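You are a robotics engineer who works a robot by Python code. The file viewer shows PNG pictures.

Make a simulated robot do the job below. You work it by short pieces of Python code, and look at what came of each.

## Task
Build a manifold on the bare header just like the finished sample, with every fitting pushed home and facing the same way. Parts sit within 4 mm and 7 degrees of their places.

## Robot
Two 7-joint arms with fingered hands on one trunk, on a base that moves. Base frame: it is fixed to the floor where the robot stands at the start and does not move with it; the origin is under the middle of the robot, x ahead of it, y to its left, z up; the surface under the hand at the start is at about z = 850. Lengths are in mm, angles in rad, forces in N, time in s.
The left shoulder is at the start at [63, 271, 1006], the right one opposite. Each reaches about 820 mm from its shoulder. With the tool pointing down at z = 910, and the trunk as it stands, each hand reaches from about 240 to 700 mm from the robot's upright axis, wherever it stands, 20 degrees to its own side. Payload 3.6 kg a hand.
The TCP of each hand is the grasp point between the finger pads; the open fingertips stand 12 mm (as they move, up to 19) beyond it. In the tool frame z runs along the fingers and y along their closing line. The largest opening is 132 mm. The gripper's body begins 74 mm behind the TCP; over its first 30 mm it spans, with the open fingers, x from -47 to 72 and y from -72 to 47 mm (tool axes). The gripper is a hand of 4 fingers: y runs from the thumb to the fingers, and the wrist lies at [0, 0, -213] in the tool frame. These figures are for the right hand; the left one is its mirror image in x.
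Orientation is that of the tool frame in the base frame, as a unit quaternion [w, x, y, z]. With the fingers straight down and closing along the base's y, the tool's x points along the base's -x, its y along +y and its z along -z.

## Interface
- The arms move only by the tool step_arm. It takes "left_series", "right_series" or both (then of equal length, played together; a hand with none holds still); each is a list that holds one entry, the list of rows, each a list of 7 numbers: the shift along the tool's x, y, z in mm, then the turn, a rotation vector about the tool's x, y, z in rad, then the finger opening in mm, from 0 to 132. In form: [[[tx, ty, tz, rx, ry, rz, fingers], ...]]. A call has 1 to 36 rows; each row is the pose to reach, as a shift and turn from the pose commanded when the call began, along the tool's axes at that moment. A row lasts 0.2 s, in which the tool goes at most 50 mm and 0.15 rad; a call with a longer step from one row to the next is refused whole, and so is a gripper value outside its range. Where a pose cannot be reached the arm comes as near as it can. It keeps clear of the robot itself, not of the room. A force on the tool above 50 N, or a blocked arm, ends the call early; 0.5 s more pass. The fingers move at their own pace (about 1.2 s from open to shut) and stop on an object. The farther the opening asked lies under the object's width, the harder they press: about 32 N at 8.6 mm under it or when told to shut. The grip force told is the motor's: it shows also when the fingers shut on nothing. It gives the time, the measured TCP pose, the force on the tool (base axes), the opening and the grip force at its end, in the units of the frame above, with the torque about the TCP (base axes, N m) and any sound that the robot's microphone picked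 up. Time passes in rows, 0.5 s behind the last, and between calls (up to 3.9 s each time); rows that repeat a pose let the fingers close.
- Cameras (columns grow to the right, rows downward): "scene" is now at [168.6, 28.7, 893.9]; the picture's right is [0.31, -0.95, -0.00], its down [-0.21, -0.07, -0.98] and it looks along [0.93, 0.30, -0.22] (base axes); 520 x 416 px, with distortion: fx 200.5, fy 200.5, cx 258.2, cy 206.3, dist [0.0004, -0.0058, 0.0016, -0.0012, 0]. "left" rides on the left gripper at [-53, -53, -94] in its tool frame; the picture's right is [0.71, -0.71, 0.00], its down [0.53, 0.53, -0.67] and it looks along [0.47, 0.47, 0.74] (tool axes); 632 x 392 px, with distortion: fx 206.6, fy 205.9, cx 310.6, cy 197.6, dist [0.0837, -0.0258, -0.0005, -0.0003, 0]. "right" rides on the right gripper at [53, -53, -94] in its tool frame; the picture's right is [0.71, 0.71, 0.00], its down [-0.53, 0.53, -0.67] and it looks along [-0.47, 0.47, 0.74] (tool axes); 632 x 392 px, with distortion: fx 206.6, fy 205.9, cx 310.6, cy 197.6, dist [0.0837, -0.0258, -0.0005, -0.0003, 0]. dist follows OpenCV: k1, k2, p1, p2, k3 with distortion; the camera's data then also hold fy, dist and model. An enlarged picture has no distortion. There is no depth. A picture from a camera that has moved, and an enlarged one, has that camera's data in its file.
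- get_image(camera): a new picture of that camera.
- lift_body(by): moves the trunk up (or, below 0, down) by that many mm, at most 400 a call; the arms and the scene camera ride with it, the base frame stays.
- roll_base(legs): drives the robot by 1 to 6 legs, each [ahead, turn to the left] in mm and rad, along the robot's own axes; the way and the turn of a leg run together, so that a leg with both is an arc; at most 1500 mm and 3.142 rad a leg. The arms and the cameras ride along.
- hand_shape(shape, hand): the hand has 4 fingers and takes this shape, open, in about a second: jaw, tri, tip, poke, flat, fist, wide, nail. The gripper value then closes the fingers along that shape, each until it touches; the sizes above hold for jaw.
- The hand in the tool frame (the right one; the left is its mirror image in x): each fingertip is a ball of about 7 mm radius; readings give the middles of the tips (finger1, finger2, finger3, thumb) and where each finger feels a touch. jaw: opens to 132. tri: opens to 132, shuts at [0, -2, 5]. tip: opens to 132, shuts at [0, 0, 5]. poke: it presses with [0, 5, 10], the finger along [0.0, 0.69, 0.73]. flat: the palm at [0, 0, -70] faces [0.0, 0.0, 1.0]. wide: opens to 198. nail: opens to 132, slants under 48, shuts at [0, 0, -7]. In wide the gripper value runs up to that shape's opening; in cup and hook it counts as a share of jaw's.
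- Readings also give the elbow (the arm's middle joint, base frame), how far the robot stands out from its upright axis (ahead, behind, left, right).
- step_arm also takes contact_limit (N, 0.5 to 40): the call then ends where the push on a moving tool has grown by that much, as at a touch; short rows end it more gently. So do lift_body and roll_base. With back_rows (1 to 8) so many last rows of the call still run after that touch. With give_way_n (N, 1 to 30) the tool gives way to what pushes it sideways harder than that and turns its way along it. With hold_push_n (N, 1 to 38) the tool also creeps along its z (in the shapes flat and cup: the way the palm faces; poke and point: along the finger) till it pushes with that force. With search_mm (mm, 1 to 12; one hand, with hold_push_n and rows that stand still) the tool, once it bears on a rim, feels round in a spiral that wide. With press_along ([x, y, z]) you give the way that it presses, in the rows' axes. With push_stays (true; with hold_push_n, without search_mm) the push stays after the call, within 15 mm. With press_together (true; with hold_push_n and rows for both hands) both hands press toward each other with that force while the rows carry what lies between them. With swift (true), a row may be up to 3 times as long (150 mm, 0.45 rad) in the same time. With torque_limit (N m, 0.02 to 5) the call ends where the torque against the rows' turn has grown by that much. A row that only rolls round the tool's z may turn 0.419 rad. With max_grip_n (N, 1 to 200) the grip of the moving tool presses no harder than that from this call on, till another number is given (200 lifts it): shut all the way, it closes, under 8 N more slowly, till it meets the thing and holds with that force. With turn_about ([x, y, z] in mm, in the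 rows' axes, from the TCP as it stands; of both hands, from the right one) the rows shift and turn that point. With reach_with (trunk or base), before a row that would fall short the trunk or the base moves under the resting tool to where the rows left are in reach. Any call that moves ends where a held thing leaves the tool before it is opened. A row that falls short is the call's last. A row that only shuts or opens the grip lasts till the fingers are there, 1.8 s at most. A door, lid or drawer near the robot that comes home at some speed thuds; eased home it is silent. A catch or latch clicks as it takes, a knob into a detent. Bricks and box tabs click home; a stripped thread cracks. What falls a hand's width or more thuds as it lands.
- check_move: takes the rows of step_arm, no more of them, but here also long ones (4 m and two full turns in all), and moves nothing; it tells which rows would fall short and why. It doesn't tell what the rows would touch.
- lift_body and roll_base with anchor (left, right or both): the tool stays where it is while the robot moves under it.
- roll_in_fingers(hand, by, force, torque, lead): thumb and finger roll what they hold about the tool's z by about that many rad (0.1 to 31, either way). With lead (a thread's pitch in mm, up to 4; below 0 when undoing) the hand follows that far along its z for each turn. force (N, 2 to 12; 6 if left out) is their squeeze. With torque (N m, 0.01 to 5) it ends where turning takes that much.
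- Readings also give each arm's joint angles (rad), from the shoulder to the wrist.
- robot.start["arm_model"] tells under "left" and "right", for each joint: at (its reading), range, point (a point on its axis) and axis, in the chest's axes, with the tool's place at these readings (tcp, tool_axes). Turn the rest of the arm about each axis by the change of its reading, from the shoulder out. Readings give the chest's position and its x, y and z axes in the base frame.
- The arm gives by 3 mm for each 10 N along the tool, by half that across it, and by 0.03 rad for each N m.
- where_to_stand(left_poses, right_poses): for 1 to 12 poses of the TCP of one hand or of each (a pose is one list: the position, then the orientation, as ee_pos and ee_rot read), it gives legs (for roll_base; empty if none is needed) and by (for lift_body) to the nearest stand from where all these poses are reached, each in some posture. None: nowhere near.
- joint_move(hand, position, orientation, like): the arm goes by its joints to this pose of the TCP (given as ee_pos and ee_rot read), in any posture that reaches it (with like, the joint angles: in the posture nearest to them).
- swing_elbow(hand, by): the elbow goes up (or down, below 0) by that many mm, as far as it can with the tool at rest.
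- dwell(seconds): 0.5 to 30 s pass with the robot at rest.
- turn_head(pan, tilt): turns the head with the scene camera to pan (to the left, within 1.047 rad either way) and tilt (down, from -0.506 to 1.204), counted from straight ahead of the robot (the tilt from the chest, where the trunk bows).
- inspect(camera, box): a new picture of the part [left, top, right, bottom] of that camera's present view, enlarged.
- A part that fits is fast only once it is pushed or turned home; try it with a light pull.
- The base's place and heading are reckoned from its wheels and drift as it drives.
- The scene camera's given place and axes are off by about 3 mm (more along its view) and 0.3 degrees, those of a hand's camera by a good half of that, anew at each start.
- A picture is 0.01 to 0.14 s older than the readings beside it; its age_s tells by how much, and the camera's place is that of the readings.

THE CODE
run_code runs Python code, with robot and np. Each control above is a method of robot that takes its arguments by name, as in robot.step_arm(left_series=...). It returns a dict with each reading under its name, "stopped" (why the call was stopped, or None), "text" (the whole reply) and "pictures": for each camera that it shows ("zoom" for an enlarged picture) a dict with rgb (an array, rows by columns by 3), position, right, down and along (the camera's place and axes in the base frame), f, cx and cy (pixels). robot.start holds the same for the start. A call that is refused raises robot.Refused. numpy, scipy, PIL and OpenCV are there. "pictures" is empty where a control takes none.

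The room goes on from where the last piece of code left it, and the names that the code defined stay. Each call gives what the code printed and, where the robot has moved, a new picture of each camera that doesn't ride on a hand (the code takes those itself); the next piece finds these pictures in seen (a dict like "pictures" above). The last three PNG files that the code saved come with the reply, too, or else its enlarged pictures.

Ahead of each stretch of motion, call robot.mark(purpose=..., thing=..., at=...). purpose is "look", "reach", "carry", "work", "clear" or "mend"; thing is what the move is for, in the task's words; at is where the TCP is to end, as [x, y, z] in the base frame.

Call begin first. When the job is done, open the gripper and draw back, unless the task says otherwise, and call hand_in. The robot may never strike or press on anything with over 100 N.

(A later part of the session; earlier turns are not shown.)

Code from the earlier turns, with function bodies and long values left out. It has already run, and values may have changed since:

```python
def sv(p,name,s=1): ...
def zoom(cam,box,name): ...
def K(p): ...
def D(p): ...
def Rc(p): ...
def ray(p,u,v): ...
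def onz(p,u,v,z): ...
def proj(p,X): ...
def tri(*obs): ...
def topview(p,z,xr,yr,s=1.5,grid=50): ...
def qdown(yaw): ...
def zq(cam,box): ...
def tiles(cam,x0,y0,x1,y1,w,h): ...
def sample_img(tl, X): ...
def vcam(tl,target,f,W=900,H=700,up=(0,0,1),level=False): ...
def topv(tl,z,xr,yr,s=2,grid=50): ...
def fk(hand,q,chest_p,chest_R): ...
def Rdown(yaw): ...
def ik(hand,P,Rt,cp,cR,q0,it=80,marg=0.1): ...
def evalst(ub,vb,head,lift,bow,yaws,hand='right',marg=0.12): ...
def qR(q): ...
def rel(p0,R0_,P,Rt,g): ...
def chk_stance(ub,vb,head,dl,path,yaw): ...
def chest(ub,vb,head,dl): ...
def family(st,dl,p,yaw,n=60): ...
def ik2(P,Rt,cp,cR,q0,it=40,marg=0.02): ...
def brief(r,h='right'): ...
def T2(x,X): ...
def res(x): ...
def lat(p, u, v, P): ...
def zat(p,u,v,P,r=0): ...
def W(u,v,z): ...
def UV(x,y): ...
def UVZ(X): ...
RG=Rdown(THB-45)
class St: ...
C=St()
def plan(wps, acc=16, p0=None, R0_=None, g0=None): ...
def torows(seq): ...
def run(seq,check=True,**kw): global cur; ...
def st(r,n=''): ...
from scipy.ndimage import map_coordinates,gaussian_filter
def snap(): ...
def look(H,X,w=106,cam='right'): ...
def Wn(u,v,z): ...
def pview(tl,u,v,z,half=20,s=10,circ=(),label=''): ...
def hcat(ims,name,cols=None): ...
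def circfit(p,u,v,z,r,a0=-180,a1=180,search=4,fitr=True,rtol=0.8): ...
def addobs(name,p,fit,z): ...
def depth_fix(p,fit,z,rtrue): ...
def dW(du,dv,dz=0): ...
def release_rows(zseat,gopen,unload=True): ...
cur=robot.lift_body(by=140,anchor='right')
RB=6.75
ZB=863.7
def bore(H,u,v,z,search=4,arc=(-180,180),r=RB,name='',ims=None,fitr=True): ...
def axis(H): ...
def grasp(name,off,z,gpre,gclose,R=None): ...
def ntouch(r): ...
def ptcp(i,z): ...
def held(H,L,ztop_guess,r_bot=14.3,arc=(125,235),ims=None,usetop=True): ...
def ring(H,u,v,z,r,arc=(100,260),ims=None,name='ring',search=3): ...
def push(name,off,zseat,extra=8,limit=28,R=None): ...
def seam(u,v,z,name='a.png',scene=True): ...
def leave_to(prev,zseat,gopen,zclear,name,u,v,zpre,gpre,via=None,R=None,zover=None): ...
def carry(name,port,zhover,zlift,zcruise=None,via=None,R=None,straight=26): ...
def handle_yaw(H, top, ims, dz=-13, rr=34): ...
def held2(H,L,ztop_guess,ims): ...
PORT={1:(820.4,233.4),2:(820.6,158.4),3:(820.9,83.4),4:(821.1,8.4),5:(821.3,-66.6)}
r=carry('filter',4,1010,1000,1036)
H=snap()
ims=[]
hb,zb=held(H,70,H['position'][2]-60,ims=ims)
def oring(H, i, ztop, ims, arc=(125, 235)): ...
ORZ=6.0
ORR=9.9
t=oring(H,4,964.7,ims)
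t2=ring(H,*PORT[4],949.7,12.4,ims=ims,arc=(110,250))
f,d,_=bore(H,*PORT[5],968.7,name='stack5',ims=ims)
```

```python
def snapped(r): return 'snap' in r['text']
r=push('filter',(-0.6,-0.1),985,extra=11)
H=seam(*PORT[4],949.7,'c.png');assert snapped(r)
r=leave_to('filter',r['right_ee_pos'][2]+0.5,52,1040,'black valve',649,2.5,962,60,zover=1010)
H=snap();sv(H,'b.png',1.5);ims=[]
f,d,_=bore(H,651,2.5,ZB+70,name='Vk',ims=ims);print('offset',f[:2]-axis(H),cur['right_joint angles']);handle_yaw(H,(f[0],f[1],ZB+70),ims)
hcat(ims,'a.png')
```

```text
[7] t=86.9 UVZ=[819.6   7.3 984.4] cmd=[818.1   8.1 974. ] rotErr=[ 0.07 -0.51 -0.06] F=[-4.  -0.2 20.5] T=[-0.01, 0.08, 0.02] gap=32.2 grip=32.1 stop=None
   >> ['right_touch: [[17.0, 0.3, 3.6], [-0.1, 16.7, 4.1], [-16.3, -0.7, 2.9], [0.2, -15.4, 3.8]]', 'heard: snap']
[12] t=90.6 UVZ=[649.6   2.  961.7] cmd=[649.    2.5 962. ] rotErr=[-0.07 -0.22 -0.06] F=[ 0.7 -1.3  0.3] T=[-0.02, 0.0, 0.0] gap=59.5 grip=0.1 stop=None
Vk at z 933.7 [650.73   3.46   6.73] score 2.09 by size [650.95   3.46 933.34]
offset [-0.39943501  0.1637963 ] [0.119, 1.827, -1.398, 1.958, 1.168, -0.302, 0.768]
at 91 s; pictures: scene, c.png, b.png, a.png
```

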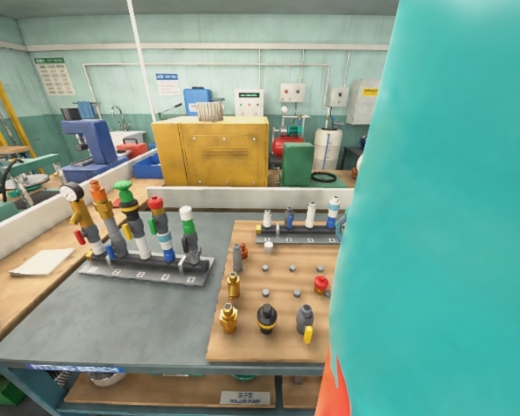

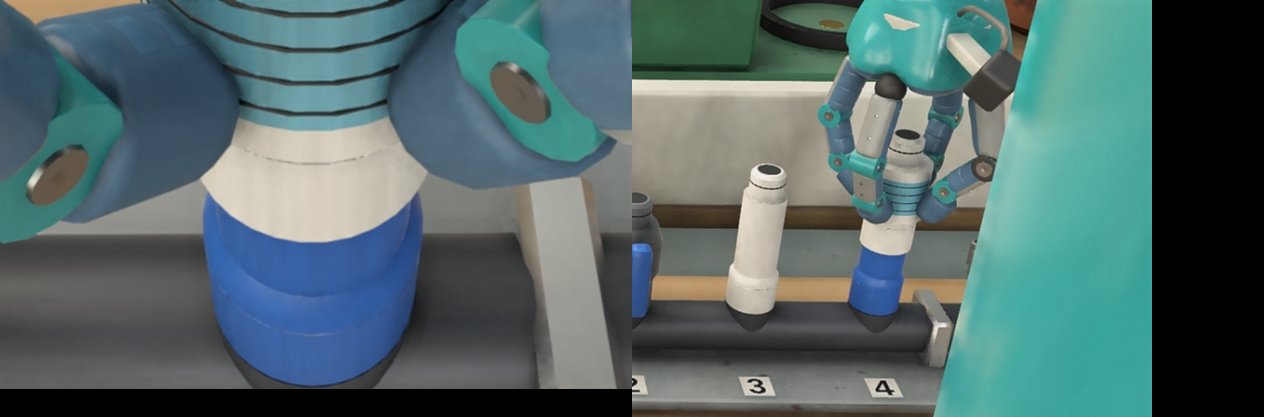

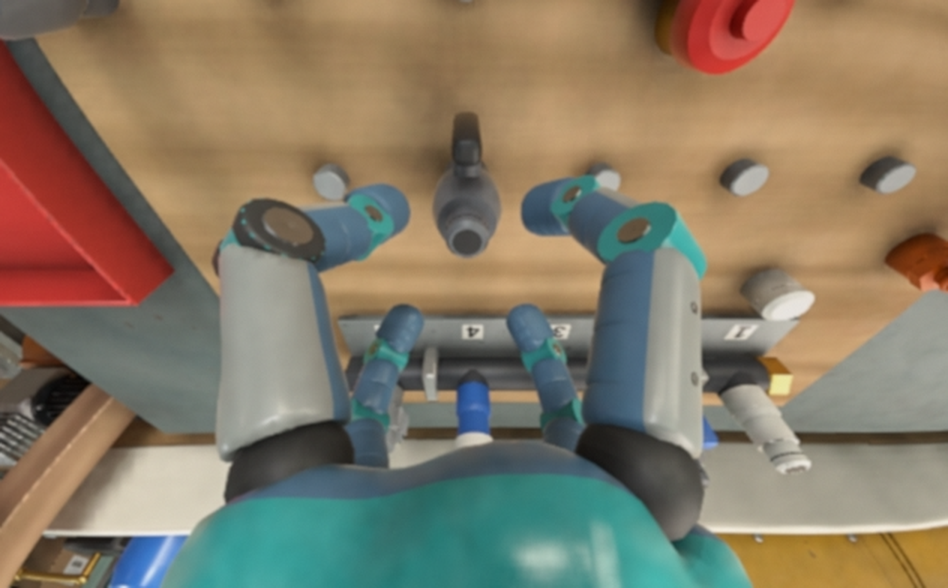

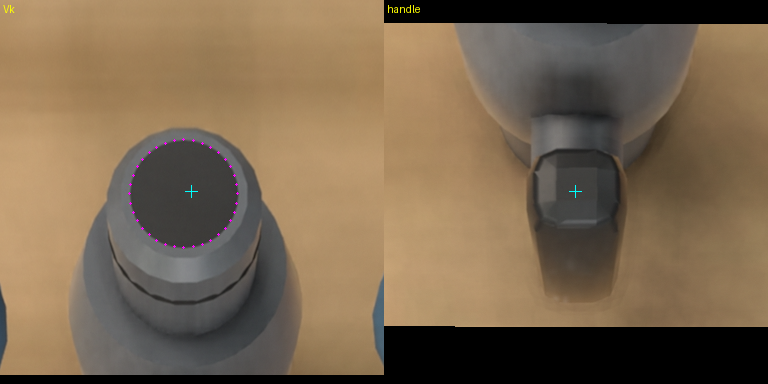

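```python
r=grasp('black valve',(-0.3,0.1),902.5,52,18);ZG=r['right_ee_pos'][2]
assert ntouch(r)==4
r=carry('black valve',5,1014,1000,1040,via=[(745,-55,1035)])
H=snap();sv(H,'b.png',2)
ims=[];d=held2(H,70,H['position'][2]-60,ims);handle_yaw(H,d,ims);print(axis(H),d)
a=ring(H,*PORT[4],907.7,14.3,arc=(150,290),ims=ims,name='p4 seam');b=ring(H,*PORT[3],907.7,14.3,arc=(170,300),ims=ims,name='p3 seam')
f,_,_=bore(H,*PORT[3],996.7,name='stack3',ims=ims)
p=look(H,W(*PORT[5],950));ims.append(pview([p],*PORT[5],946.7,half=24,s=8,circ=[(*PORT[5],19.5)],label='nut'))
hcat(ims,'a.png',3)
```

```text
[5] t=92.9 UVZ=[650.6   3.5 901. ] cmd=[648.7   2.6 902.5] rotErr=[-0.07 -0.22 -0.06] F=[ 0.2  0.4 -0.1] T=[0.04, -0.01, 0.0] gap=29.5 grip=31.9 stop=None
   >> ['right_touch: [[17.2, -0.3, 5.0], [-0.7, 19.4, 5.3], [-16.9, -0.3, 3.7], [0.5, -16.6, 5.2]]']
   tips [[20.8, 0.4, 5.4], [-0.1, 22.0, 4.9], [-21.4, -0.4, 3.4], [0.5, -19.8, 4.6]]
[10] t=95.3 UVZ=[ 821.6  -66.9 1012.1] cmd=[ 818.9  -66.8 1014. ] rotErr=[ 0.07 -0.14 -0.06] F=[-0.1 -0.5 -1. ] T=[0.01, 0.01, 0.02] gap=29.8 grip=31.8 stop=None
   >> ['right_touch: [[17.3, 0.1, 4.2], [0.0, 19.1, 4.7], [-18.0, 0.0, 4.6], [0.4, -16.9, 5.3]]']
   tips [[20.0, 0.3, 3.6], [-0.1, 22.0, 4.9], [-21.4, -0.4, 3.4], [0.5, -19.8, 4.6]]
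held top at z 1046.6 [824.98 -65.21   6.82] score 1.8 by size [ 824.18  -65.22 1047.22]
   top rel axis [0.9  0.12] top below cam 59.4
[823.28006036 -65.34119275] [ 824.18  -65.22 1047.22]
p4 seam 907.7 [821.9    8.43  14.3 ] 1.91
p3 seam 907.7 [821.68  83.12  14.3 ] 2.85
stack3 at z 996.7 [822.44  84.21   6.75] score 2.54 by size [822.44  84.21 996.7 ]
at 95 s; pictures: scene, b.png, a.png
```

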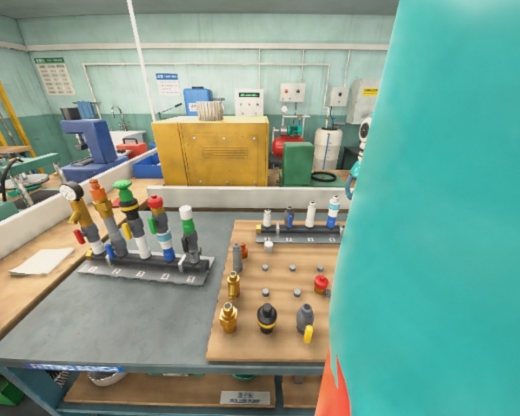

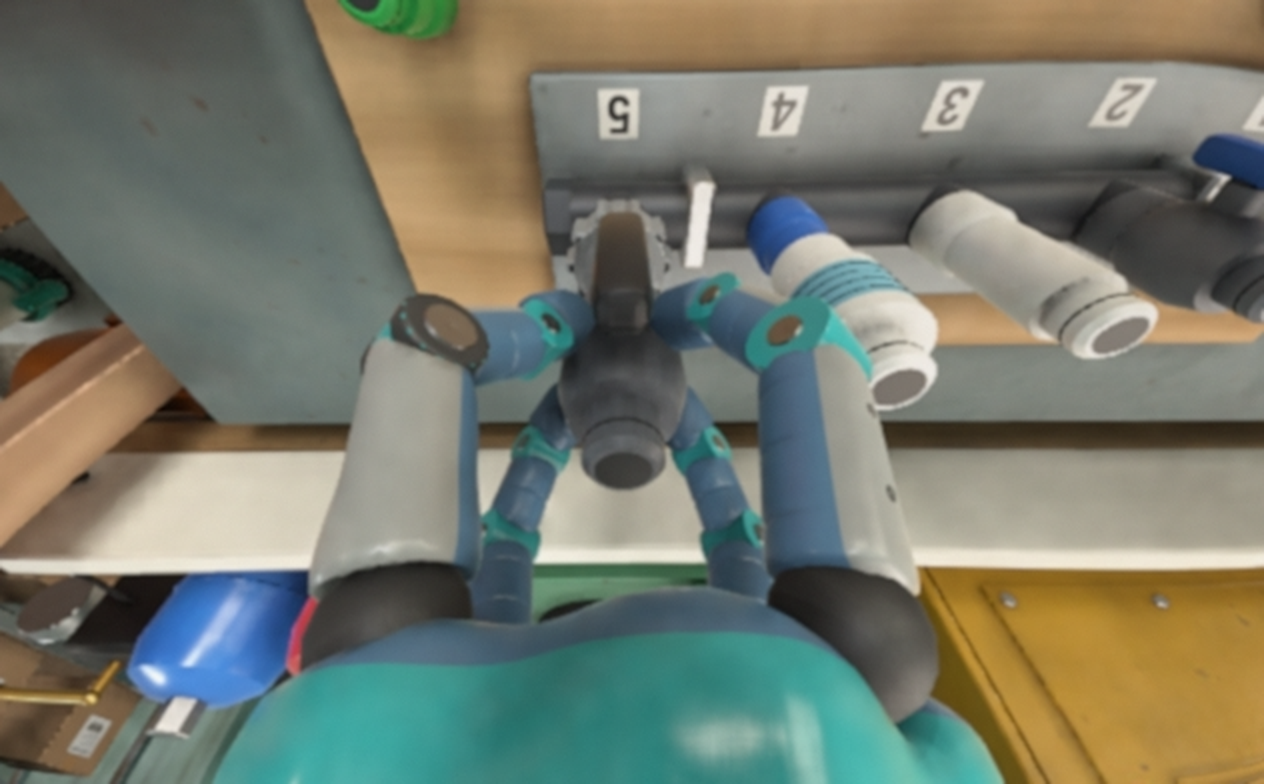

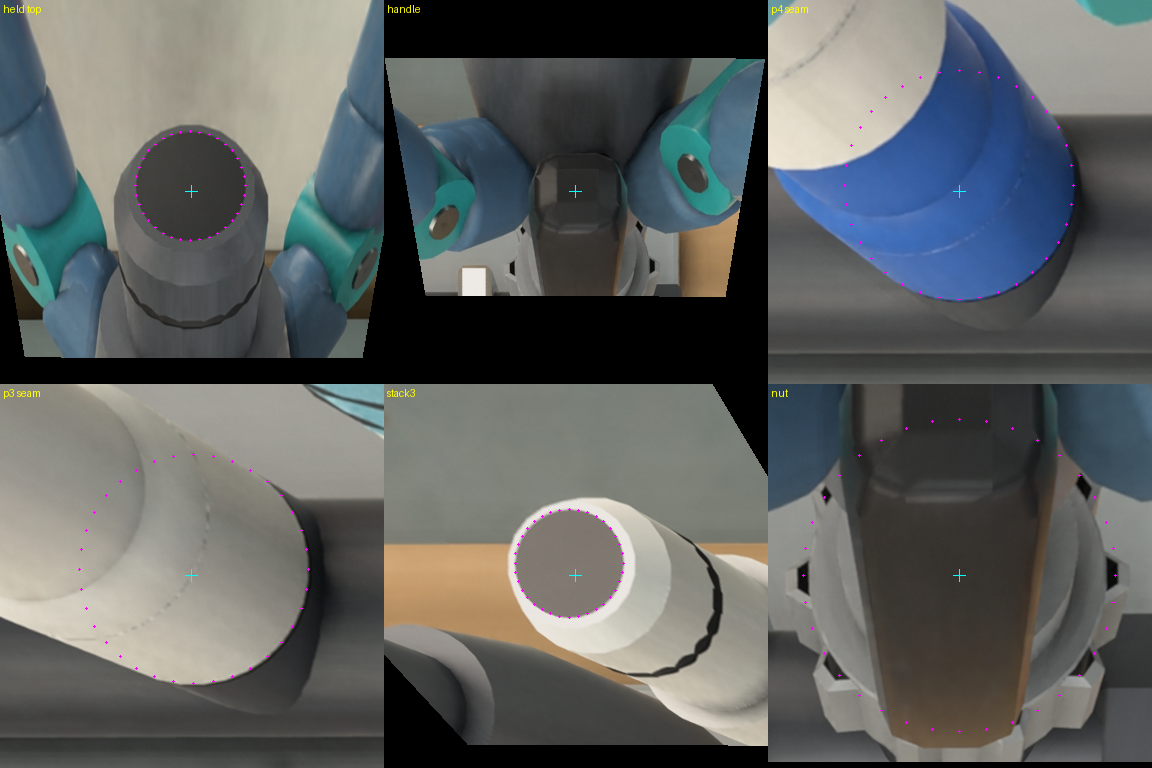

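```python
r=push('black valve',(-0.7,-0.6),C.p[2]-23.5,extra=12)
H=snap();sv(H,'b.png',1.5)
ims=[];d=held2(H,70,H['position'][2]-60,ims);handle_yaw(H,d,ims);print(axis(H),d);hcat(ims,'a.png')
```

```text
[7] t=97.2 UVZ=[819.3 -67.5 990.3] cmd=[818.2 -67.4 978.5] rotErr=[-0.04 -0.47 -0.2 ] F=[-4.1  0.9 22.3] T=[-0.02, 0.09, 0.02] gap=30.9 grip=31.4 stop=None
   >> ['right_touch: [[17.3, -0.6, 3.6], [0.3, 18.5, 3.5], [-18.5, 0.0, 4.3], [0.3, -17.5, 3.8]]', 'heard: snap']
held top at z 1021.7 [823.8  -68.94   6.76] score 0.83 by size [ 823.68  -68.94 1021.79]
   top rel axis [ 3.79 -3.18] top below cam 59.9
[819.88524192 -65.75977096] [ 823.68  -68.94 1021.79]
at 97 s; pictures: scene, b.png, a.png
```

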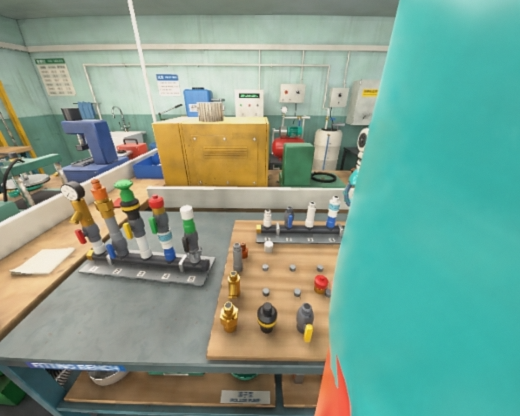

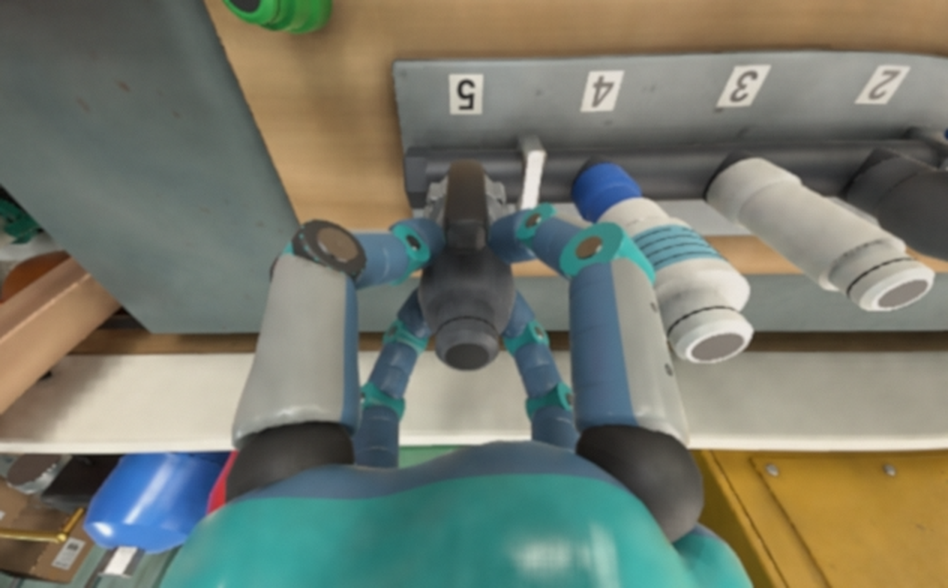

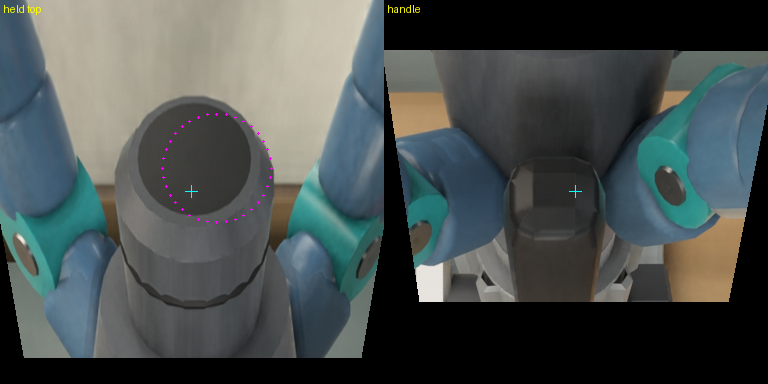

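```python
print(cur['right_joint angles'])
r=leave_to('black valve',990.6,54,1045,'red valve',479,-77,962,60,zover=990)
H=snap();sv(H,'b.png',1.5);ims=[]
f,d,_=bore(H,481,-77,ZB+70,name='Vr',ims=ims);print('offset',f[:2]-axis(H),cur['right_joint angles'],UVZ(cur['right_elbow']));handle_yaw(H,(f[0],f[1],ZB+70),ims)
hcat(ims,'a.png')
```

```text
[0.304, 1.714, -1.552, 1.176, 2.597, -0.62, -0.747]
[15] t=102.5 UVZ=[478.4 -77.1 961. ] cmd=[479. -77. 962.] rotErr=[-0.04 -0.11 -0.06] F=[ 0.4  1.1 -0.4] T=[-0.01, -0.04, 0.01] gap=60.3 grip=0.0 stop=None
Vr at z 933.7 [480.63 -77.74   6.67] score 2.15 by size [481.55 -77.75 932.27]
offset [ 0.37243003 -1.26367874] [-0.663, 1.749, -1.061, 2.297, 2.88, 0.539, -1.18] [ 593.66460866 -118.40382655 1437.9       ]
at 103 s; pictures: scene, b.png, a.png
```

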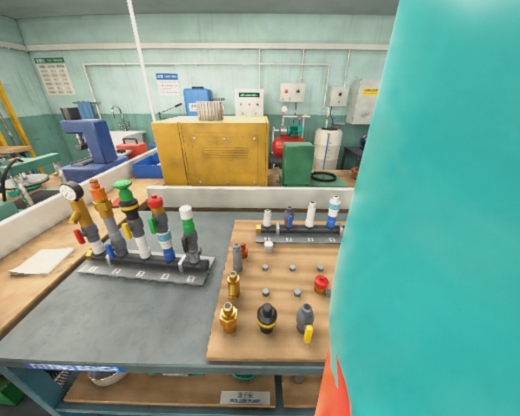

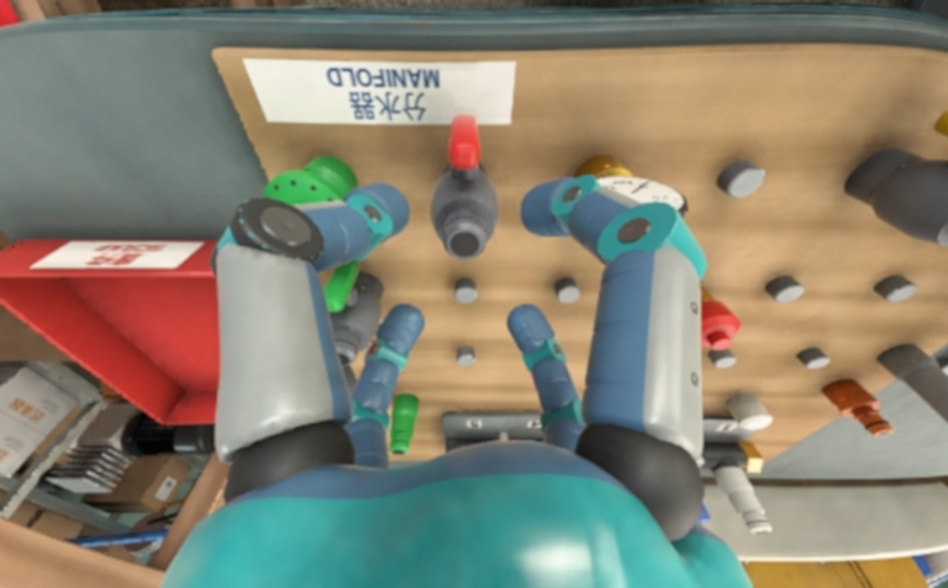

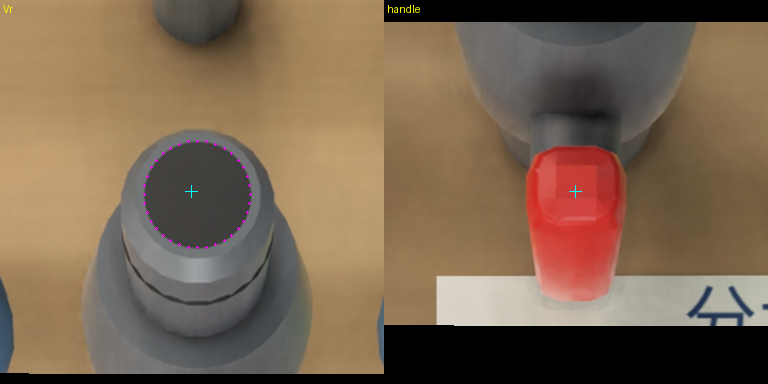

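```python
def chk(pts,R=None):
    rows=[rel(C.p,C.R,W(*p),RG if R is None else R,50) for p in pts]
    print(robot.check_move(right_series=[rows])['text'].split('\n')[0])
chk([(479.5,-78,930),(479.5,-78,902),(479.5,-78,940),(485,-72,975),(520,-40,1000),(600,30,1015),(740,170,1030),(818,233,1034),(818,233,1010),(818,233,975),(818,233,1050),(649,322,1010),(649,322,893)])
```

```text
right hand would fall short: row 5, 6, 7, 8, 9, 10, 11, 12, 13 (row 5: joint 3, 5 at its end (1 is at the shoulder); short by 13.0 mm and 0.0 rad; another posture of the arm reaches the last pose; with reach_with the robot looks for a place from which the rows are in reach)
at 103 s; pictures: scene
```

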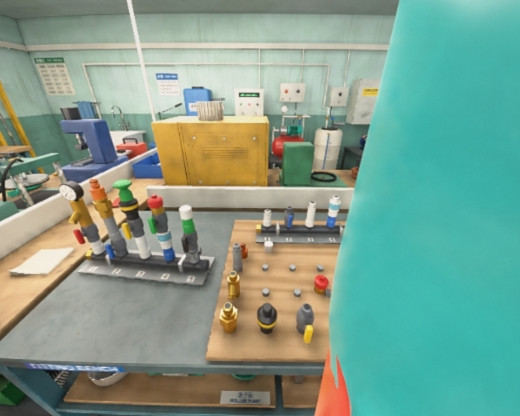

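```python
base=[(479.5,-78,930),(479.5,-78,902),(479.5,-78,940),(485,-78,970)]
tail=[(818,233,1034),(818,233,1010),(818,233,975),(818,233,1050)]
for mid in ([(520,-78,995),(600,-75,1010),(680,-60,1025),(730,30,1030),(760,170,1034)],
            [(520,-78,995),(600,-70,1010),(660,-20,1025),(750,150,1034)],
            [(520,-70,995),(600,-40,1010),(660,30,1025),(750,150,1034)],
            [(520,-85,995),(600,-90,1010),(700,-70,1025),(735,30,1030),(760,170,1034)]):
    chk(base+mid+tail)
```

```text
every row is in reach
right hand would fall short: row 8, 9, 10, 11, 12 (row 8: joint 1 at its end (1 is at the shoulder); short by 90.0 mm and 0.0 rad; another posture of the arm reaches the last pose; with reach_with the robot looks for a place from which the rows are in reach)
right hand would fall short: row 6, 8, 9, 10, 11, 12 (row 6: joint 5 at its end (1 is at the shoulder); short by 71.0 mm and 0.0 rad; another posture of the arm reaches the last pose; with reach_with the robot looks for a place from which the rows are in reach)
every row is in reach
at 103 s; pictures: scene
```

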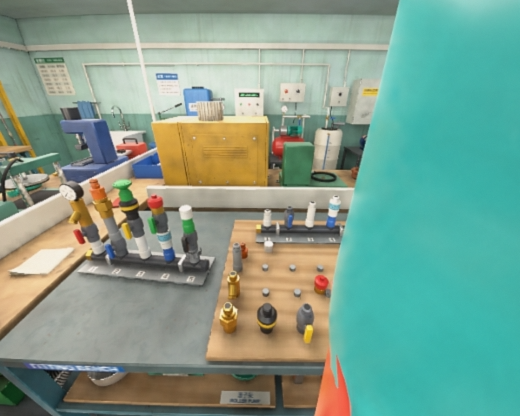

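```python
r=grasp('red valve',(0.7,-1.2),903,52,18);ZG=r['right_ee_pos'][2];print(r['right_joint angles'])
assert ntouch(r)==4
robot.mark(purpose='carry',thing='red valve to port 1',at=ptcp(1,1010).round().tolist())
up=C.p.copy();up[2]=985
seq=plan([(up,None,None,32,(55,50)),(W(590,-86,1010),None,None,38,40),(W(715,-72,1025),None,None,40,60),(W(745,160,1034),None,None,46,60),(ptcp(1,1036),None,None,46,(40,21)),(ptcp(1,1010),None,None,18)])
r=run(seq);print(r['right_joint angles'],UVZ(r['right_elbow']),r['right_fingertips'])
H=snap();sv(H,'b.png',1.5)
ims=[];d=held2(H,70,H['position'][2]-58.5,ims);handle_yaw(H,d,ims);print(axis(H),d)
f2,_,_=bore(H,*PORT[2],977.7,name='stack2',ims=ims);f3,_,_=bore(H,*PORT[3],996.7,name='stack3',ims=ims)
p=look(H,W(*PORT[1],940));ims.append(pview([p],*PORT[1],925.7,half=24,s=8,circ=[(*PORT[1],14.3)],label='collar'))
hcat(ims,'a.png',3)
S=robot.get_image(camera='scene')['pictures']['scene'];sv(look(S,W(*PORT[1],975),88,'scene'),'c.png',1.5)
```

```text
[5] t=105.0 UVZ=[481.1 -77.  901.9] cmd=[479.7 -78.2 903. ] rotErr=[-0.04 -0.11 -0.06] F=[-0.4  0.5  0.2] T=[-0.01, 0.0, -0.01] gap=29.5 grip=22.3 stop=None
   >> ['right_touch: [[18.3, -0.7, 4.7], [0.1, 17.6, 5.4], [-17.3, -0.5, 4.3], [-0.6, -17.5, 4.2]]']
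   tips [[21.4, 0.7, 5.0], [0.0, 21.0, 5.1], [-21.6, -0.2, 4.1], [0.6, -21.1, 5.0]]
[-0.279, 1.574, -1.443, 2.108, 2.864, 0.543, -1.147]
[19] t=110.0 UVZ=[ 818.2  235.6 1010.2] cmd=[ 818.   233.2 1010. ] rotErr=[-0.04 -0.11 -0.06] F=[-0.2 -0.3 -1.2] T=[0.02, -0.01, 0.03] gap=29.5 grip=23.8 stop=None
   >> ['right_touch: [[17.5, 0.0, 4.7], [0.2, 18.3, 5.7], [-17.2, 0.1, 4.6], [0.3, -16.7, 5.1]]']
[0.515, 1.333, -0.874, 1.229, 1.525, -1.157, 0.227] [ 652.39214852   22.24053368 1339.2       ] [[21.4, 0.7, 5.0], [0.0, 21.0, 5.1], [-21.6, -0.2, 4.1], [0.6, -19.5, 4.4]]
held top at z 1044.7 [816.61 233.03   6.78] score 1.32 by size [ 816.29  233.03 1044.96]
   top rel axis [-3.26 -0.13] top below cam 58.2
[819.55156307 233.163528  ] [ 816.29  233.03 1044.96]
stack2 at z 977.7 [820.2  156.68   6.6 ] score 1.25 by size [821.94 154.95 974.85]
stack3 at z 996.7 [820.73  80.99   6.76] score 3.04 by size [820.62  81.21 996.86]
at 110 s; pictures: scene, b.png, a.png, c.png
```

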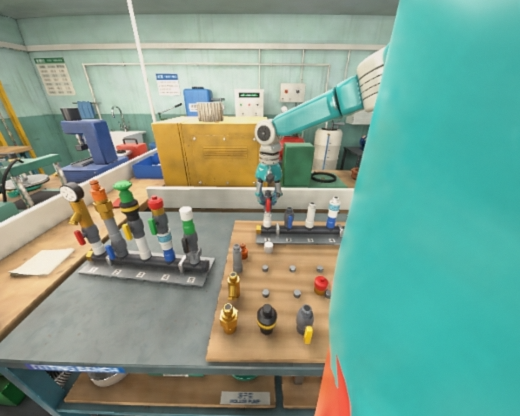

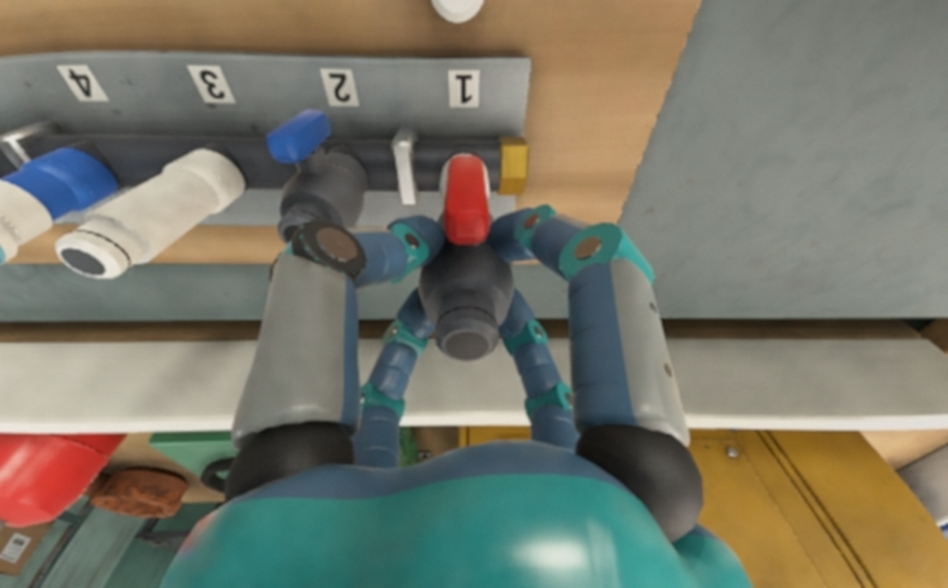

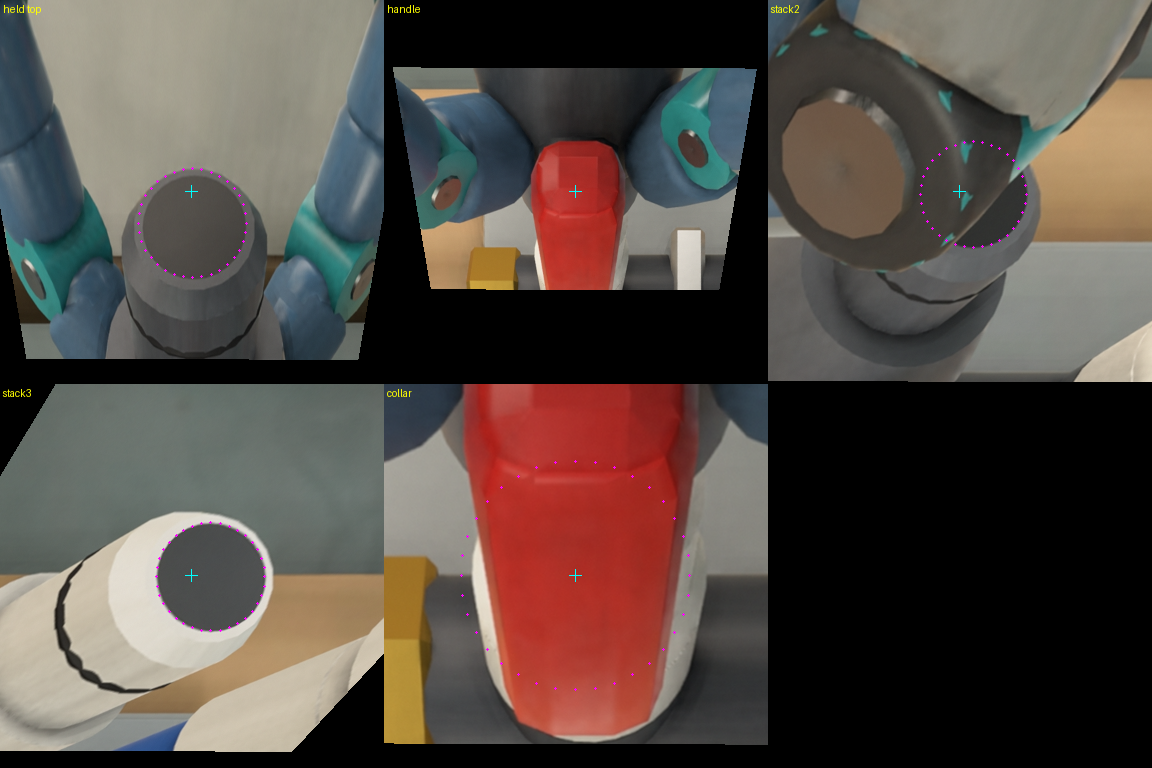

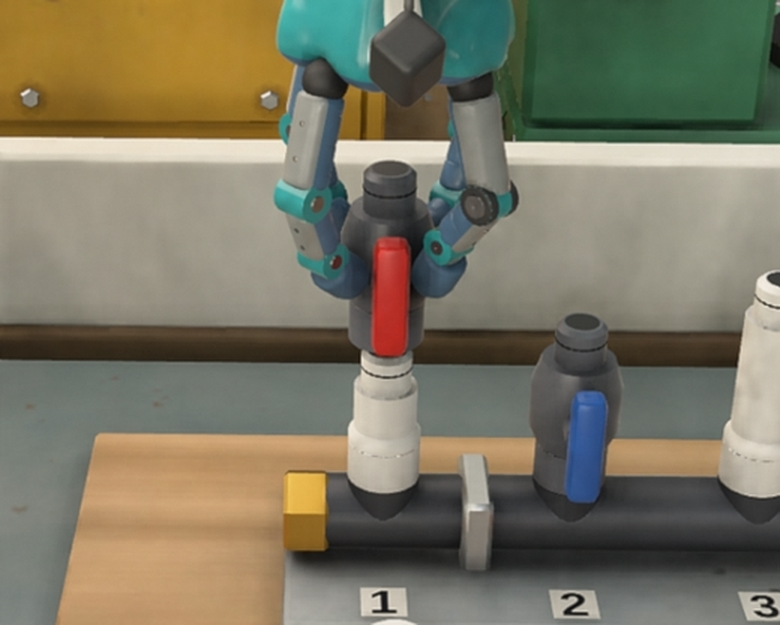

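```python
def held2(H,L,ztop_guess,ims):
    ax=axis(H);p=look(H,W(ax[0]+1,ax[1],ztop_guess));best=None
    for dz in (-3,-1.5,0,1.5,3):
        f,s=circfit(p,ax[0]+0.5,ax[1],ztop_guess+dz,RB,search=2.8,fitr=False)
        if best is None or s>best[0]: best=(s,f,ztop_guess+dz)
    z=best[2];f,s=circfit(p,best[1][0],best[1][1],z,RB,search=0.4,rtol=0.3);d=depth_fix(p,f,z,RB)
    ims.append(pview([p],ax[0],ax[1],z,half=24,s=8,circ=[f],label='held top'))
    print('held top',d,'score',s,'rel axis',(d[:2]-ax).round(2),'below cam',round(H['position'][2]-d[2],1));return d
ims=[];d=held2(H,70,H['position'][2]-60,ims);handle_yaw(H,d,ims)
t=ring(H,820.3,231.4,907.7,14.3,arc=(150,210),ims=ims,name='p1 seam',search=2)
hcat(ims,'a.png')
```

```text
held top [ 819.19  232.89 1042.24] score 1.58 rel axis [-0.36 -0.27] below cam 61.0
p1 seam 907.7 [819.58 231.68  14.3 ] 2.76
at 110 s; pictures: a.png
```

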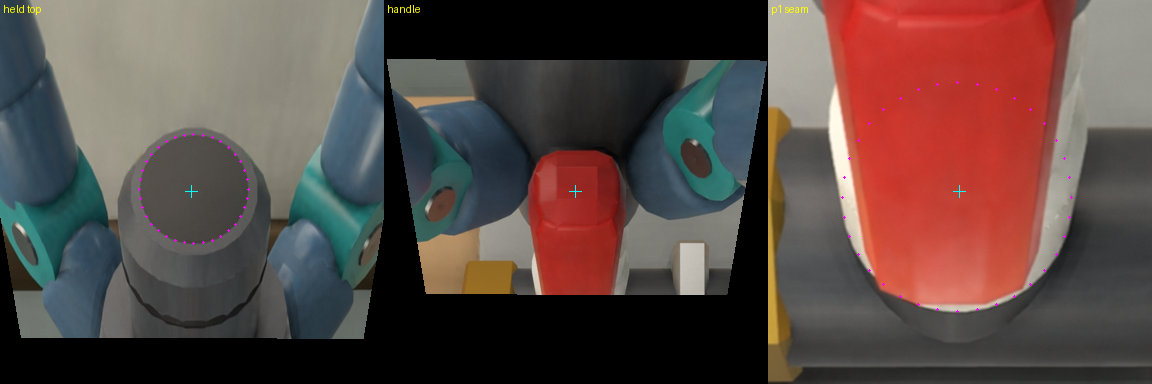

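```python
r=push('red valve',(0.5,-1.3),C.p[2]-22.5,extra=12);assert snapped(r)
S=robot.get_image(camera='scene')['pictures']['scene'];sv(look(S,W(*PORT[1],975),88,'scene'),'c.png',1.5)
r=leave_to('red valve',r['right_ee_pos'][2]+0.5,54,1040,'long grey nipple',649,321,982,52,zover=1020)
H=snap();sv(H,'b.png',1.5);ims=[]
f,d,_=bore(H,651,322,ZB+89,name='grey',ims=ims);print('offset',f[:2]-axis(H),cur['right_joint angles'],UVZ(cur['right_elbow']))
fo,do,po=bore(H,711,315,ZB+50,name='orange',ims=ims,r=4.5,search=6)
hcat(ims,'a.png')
```

```text
[7] t=112.0 UVZ=[818.2 233.1 987.7] cmd=[818.5 231.9 975.5] rotErr=[ 0.36 -0.36 -0.06] F=[-3.9 -1.5 19.6] T=[-0.02, 0.09, -0.01] gap=30.4 grip=32.7 stop=None
   >> ['right_touch: [[18.2, -0.4, 4.0], [0.6, 18.6, 5.2], [-16.1, 0.0, 3.6], [0.7, -17.8, 4.0]]', 'heard: snap']
[12] t=115.5 UVZ=[649.5 321.1 982.2] cmd=[649. 321. 982.] rotErr=[-0.04 -0.11 -0.17] F=[ 0.5 -0.6 -0.7] T=[-0.03, -0.01, 0.0] gap=52.2 grip=0.1 stop=None
grey at z 952.7 [649.77 322.49   6.69] score 2.25 by size [650.45 322.5  951.61]
offset [-0.54975667  0.49896669] [0.543, 1.197, -0.96, 1.719, 1.206, -1.216, 0.887] [ 647.45159911   53.06456605 1305.2       ]
orange at z 913.7 [704.2  311.49   4.36] score 2.07 by size [708.37 311.17 908.54]
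at 116 s; pictures: scene, c.png, b.png, a.png
```

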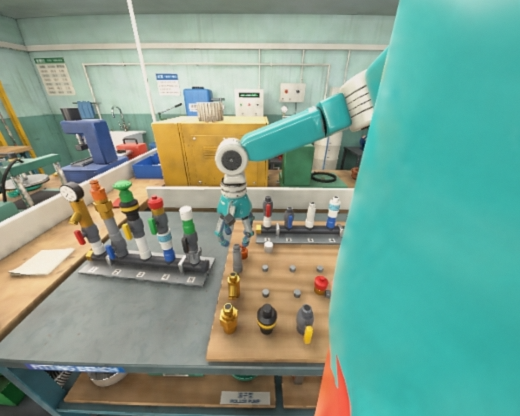

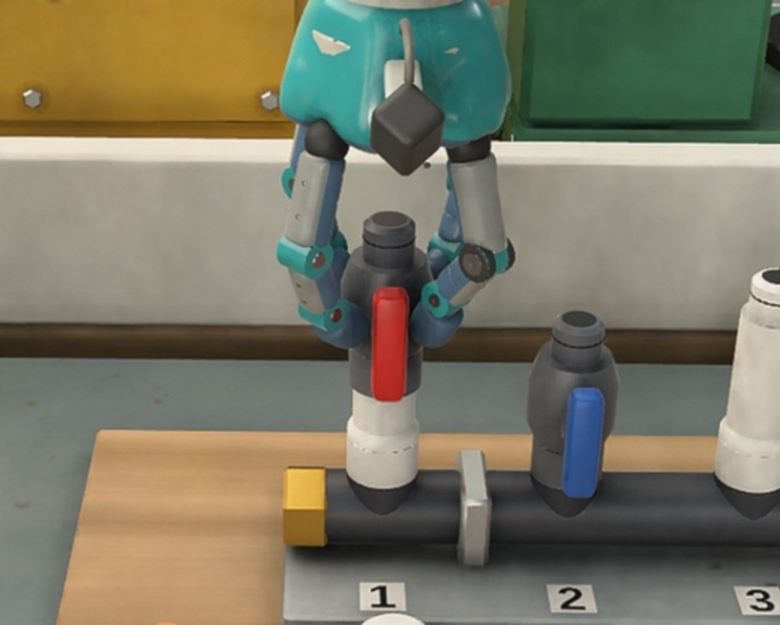

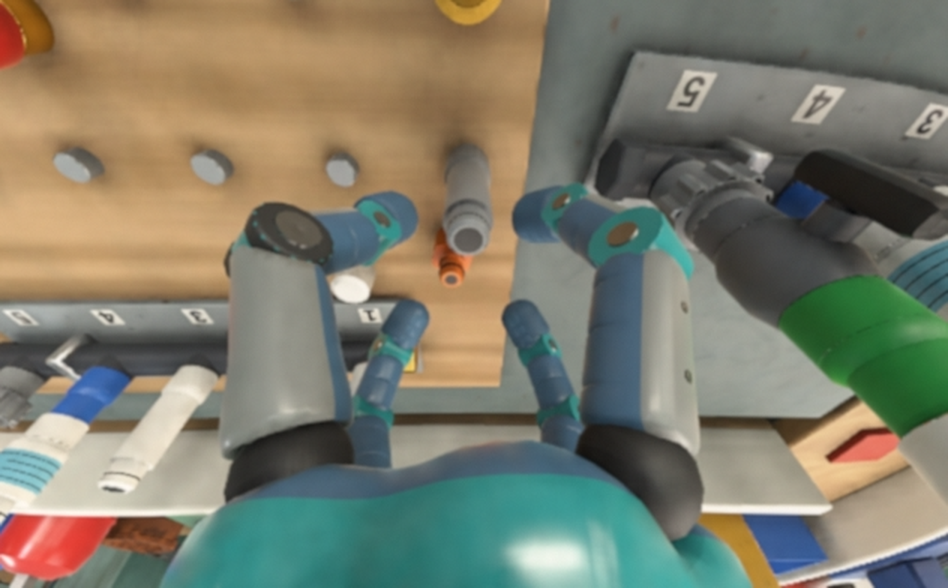

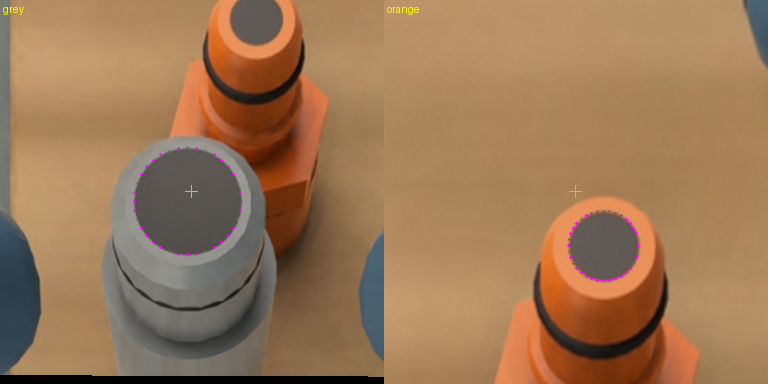

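```python
chk([(649,321,893),(649,321,1000),(818,158,1040),(818,158,980),(818,158,1080),(560,163,1000),(480,163,985),(480,163,903),(480,163,970),(560,150,1010),(818,83,1070),(818,83,1010),(818,83,1080),(745,-147,1000),(745,-147,893),(745,-147,1000),(818,-67,1080),(818,-67,1030),(818,-67,1090),(565,-158,990),(565,-158,903),(565,-158,990),(818,8,1090)])
chk([(649,321,893),(649,321,1000),(818,158,1040),(818,158,1080),(560,163,1000),(480,163,985),(480,163,903),(480,163,970),(560,150,1010),(818,83,1070),(818,83,1080),(560,-158,1000),(480,-158,960),(480,-158,895),(480,-158,980),(818,83,1160),(560,3,1000),(480,3,970),(480,3,905),(480,3,980),(818,233,1150)])
```

```text
every row is in reach
every row is in reach
at 116 s; pictures: scene
```

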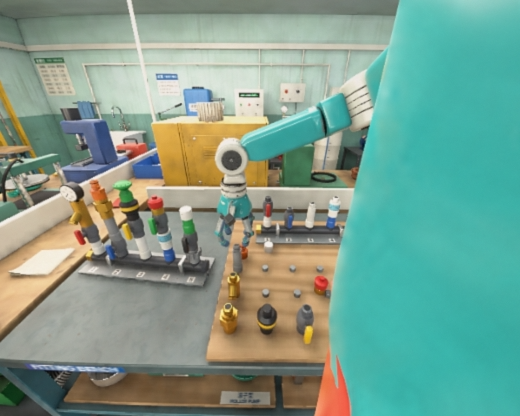

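```python
r=grasp('long grey nipple',(-0.3,0.5),893,42,10);ZG=r['right_ee_pos'][2]
assert ntouch(r)==4
r=carry('long grey nipple',2,1014,1000,1042,via=[(750,180,1038)])
H=snap();sv(H,'b.png',1.5)
ims=[];hb,zb=held(H,89,H['position'][2]-32.7,ims=ims,usetop=False)
t=oring(H,2,977.7,ims);t2=ring(H,*PORT[2],962.7,14.3,ims=ims,arc=(100,260))
f,d,_=bore(H,*PORT[3],996.7,name='stack3',ims=ims);f,d,_=bore(H,*PORT[1],1019.7,name='stack1',ims=ims);handle_yaw(H,(f[0],f[1],1019.7),ims)
print('offset',t-hb,t2-hb,'gap',zb-977.7);hcat(ims,'a.png',3)
```

```text
[6] t=117.9 UVZ=[647.8 322.  895.1] cmd=[648.7 321.5 893. ] rotErr=[-0.04 -0.11 -0.17] F=[-0.2  0.1  0. ] T=[0.02, 0.01, -0.03] gap=21.7 grip=31.5 stop=None
   >> ['right_touch: [[12.9, 0.1, 7.2], [0.0, 13.0, 5.8], [-12.7, -0.4, 6.9], [0.4, -11.6, 4.0]]']
   tips [[15.4, 0.2, 5.5], [0.3, 16.8, 4.3], [-15.7, 0.0, 4.6], [-0.3, -15.3, 3.6]]
[12] t=120.8 UVZ=[ 817.8  156.4 1014.8] cmd=[ 818.2  158.2 1014. ] rotErr=[ 0.11 -0.04 -0.06] F=[-1.1  0.9  0.3] T=[0.06, -0.02, 0.02] gap=21.8 grip=31.6 stop=None
   >> ['right_touch: [[13.4, 0.0, 6.7], [0.3, 12.5, 6.9], [-12.9, -0.3, 6.9], [0.1, -12.2, 4.0]]']
   tips [[15.4, 0.2, 5.5], [0.3, 16.8, 4.3], [-15.7, 0.0, 4.6], [-0.3, -15.3, 3.6]]
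held bottom z 985.9 [820.02 156.63  14.3 ] 1.68 rel axis [-0.49 -0.72]
o-ring [ -1.39 820.75 157.8 ]
ring 962.7 [820.7  157.71  14.3 ] 0.8
stack3 at z 996.7 [821.62  82.37   6.61] score 2.43 by size [823.25  80.79 994.35]
stack1 at z 1019.7 [821.45 232.68   6.73] score 1.87 by size [ 821.68  232.91 1019.44]
offset [0.73 1.17] [0.68 1.08] gap 8.199999999999818
at 121 s; pictures: scene, b.png, a.png
```

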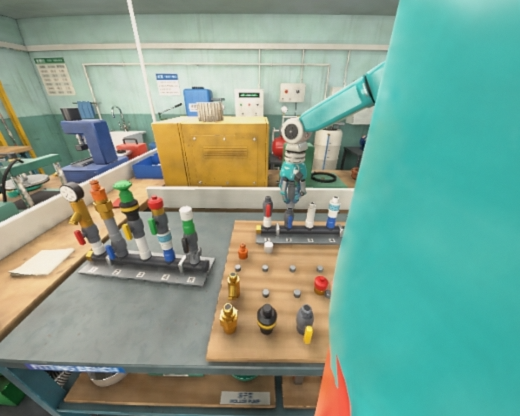

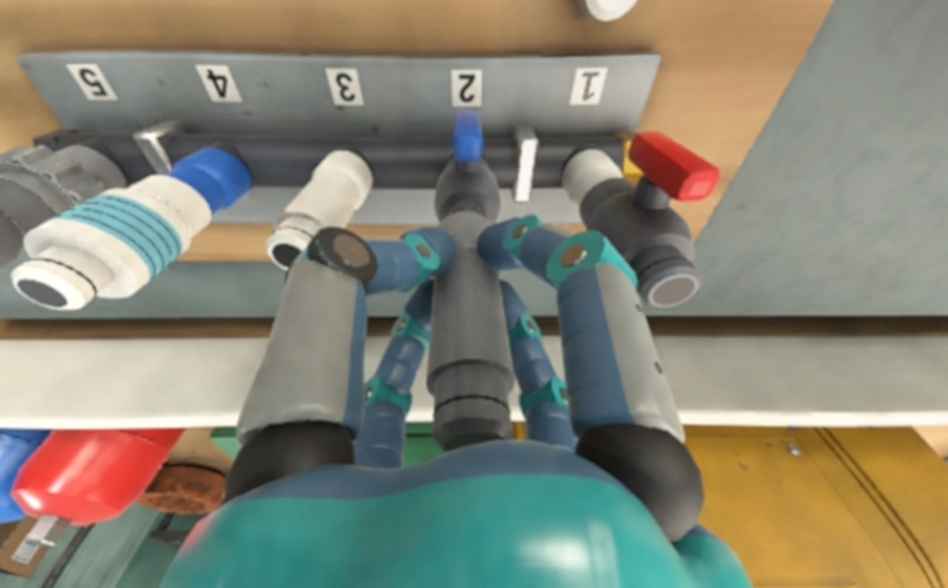

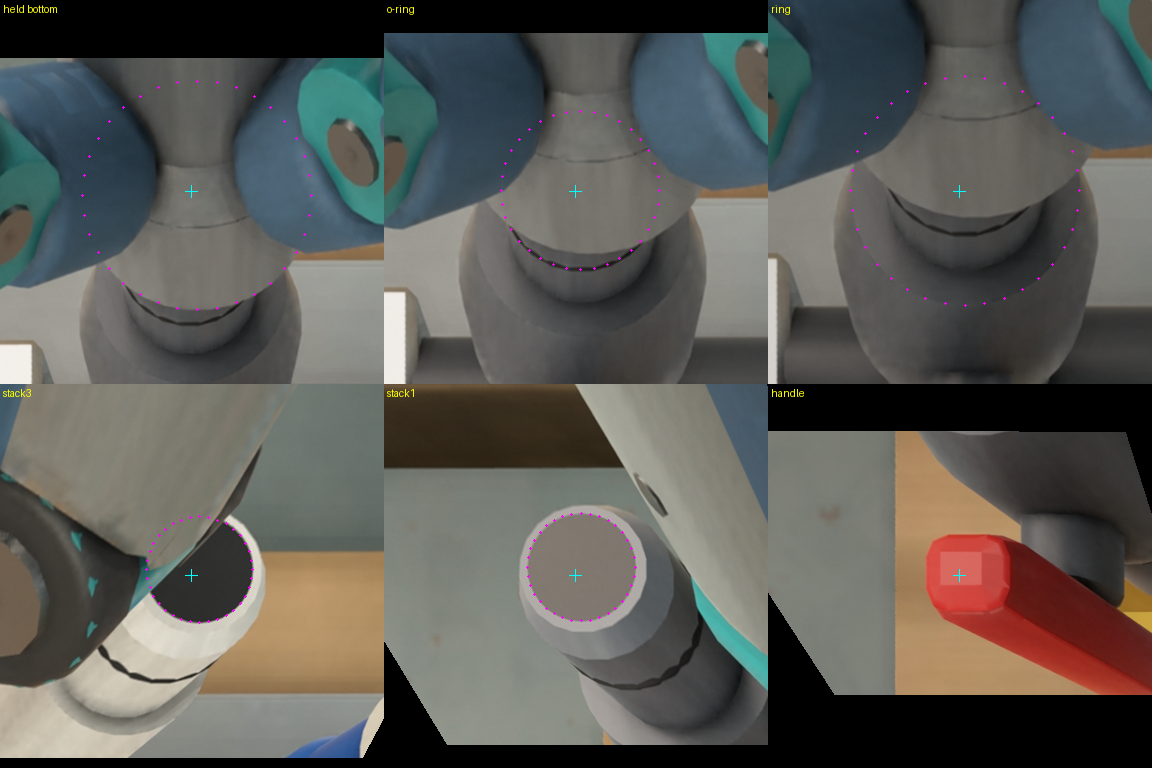

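```python
r=push('long grey nipple',(0.1,1.1),C.p[2]-21.7,extra=11)
H=seam(*PORT[2],962.7,'c.png');assert snapped(r)
r=leave_to('long grey nipple',r['right_ee_pos'][2]+0.3,48,1072,'yellow valve',479.3,162,962,60,zover=988)
H=snap();sv(H,'b.png',1.5);ims=[]
f,d,_=bore(H,481,162,ZB+70,name='Vy',ims=ims);print('offset',f[:2]-axis(H),cur['right_joint angles'],UVZ(cur['right_elbow']));handle_yaw(H,(f[0],f[1],ZB+70),ims)
hcat(ims,'a.png')
```

```text
[7] t=122.5 UVZ=[819.5 158.4 991.9] cmd=[818.3 159.3 981.3] rotErr=[ 0.29 -0.58 -0.17] F=[-1.  -3.9 19.5] T=[-0.02, -0.04, 0.03] gap=22.3 grip=31.7 stop=None
   >> ['right_touch: [[13.0, 0.0, 8.5], [-0.3, 12.7, 6.5], [-12.8, 0.1, 8.2], [0.4, -11.8, 4.5]]', 'heard: snap']
[16] t=126.8 UVZ=[479.3 161.5 962. ] cmd=[479.3 162.  962. ] rotErr=[-0.04 -0.11 -0.2 ] F=[-1.   0.2 -0.2] T=[0.0, 0.02, -0.01] gap=59.5 grip=0.1 stop=None
Vy at z 933.7 [480.81 162.34   6.76] score 1.91 by size [480.7  162.34 933.88]
offset [-0.11620485  0.05543056] [0.061, 1.344, -1.021, 2.382, 0.648, -1.175, 1.431] [ 618.21105755  -53.44759631 1310.4       ]
at 127 s; pictures: scene, c.png, b.png, a.png
```

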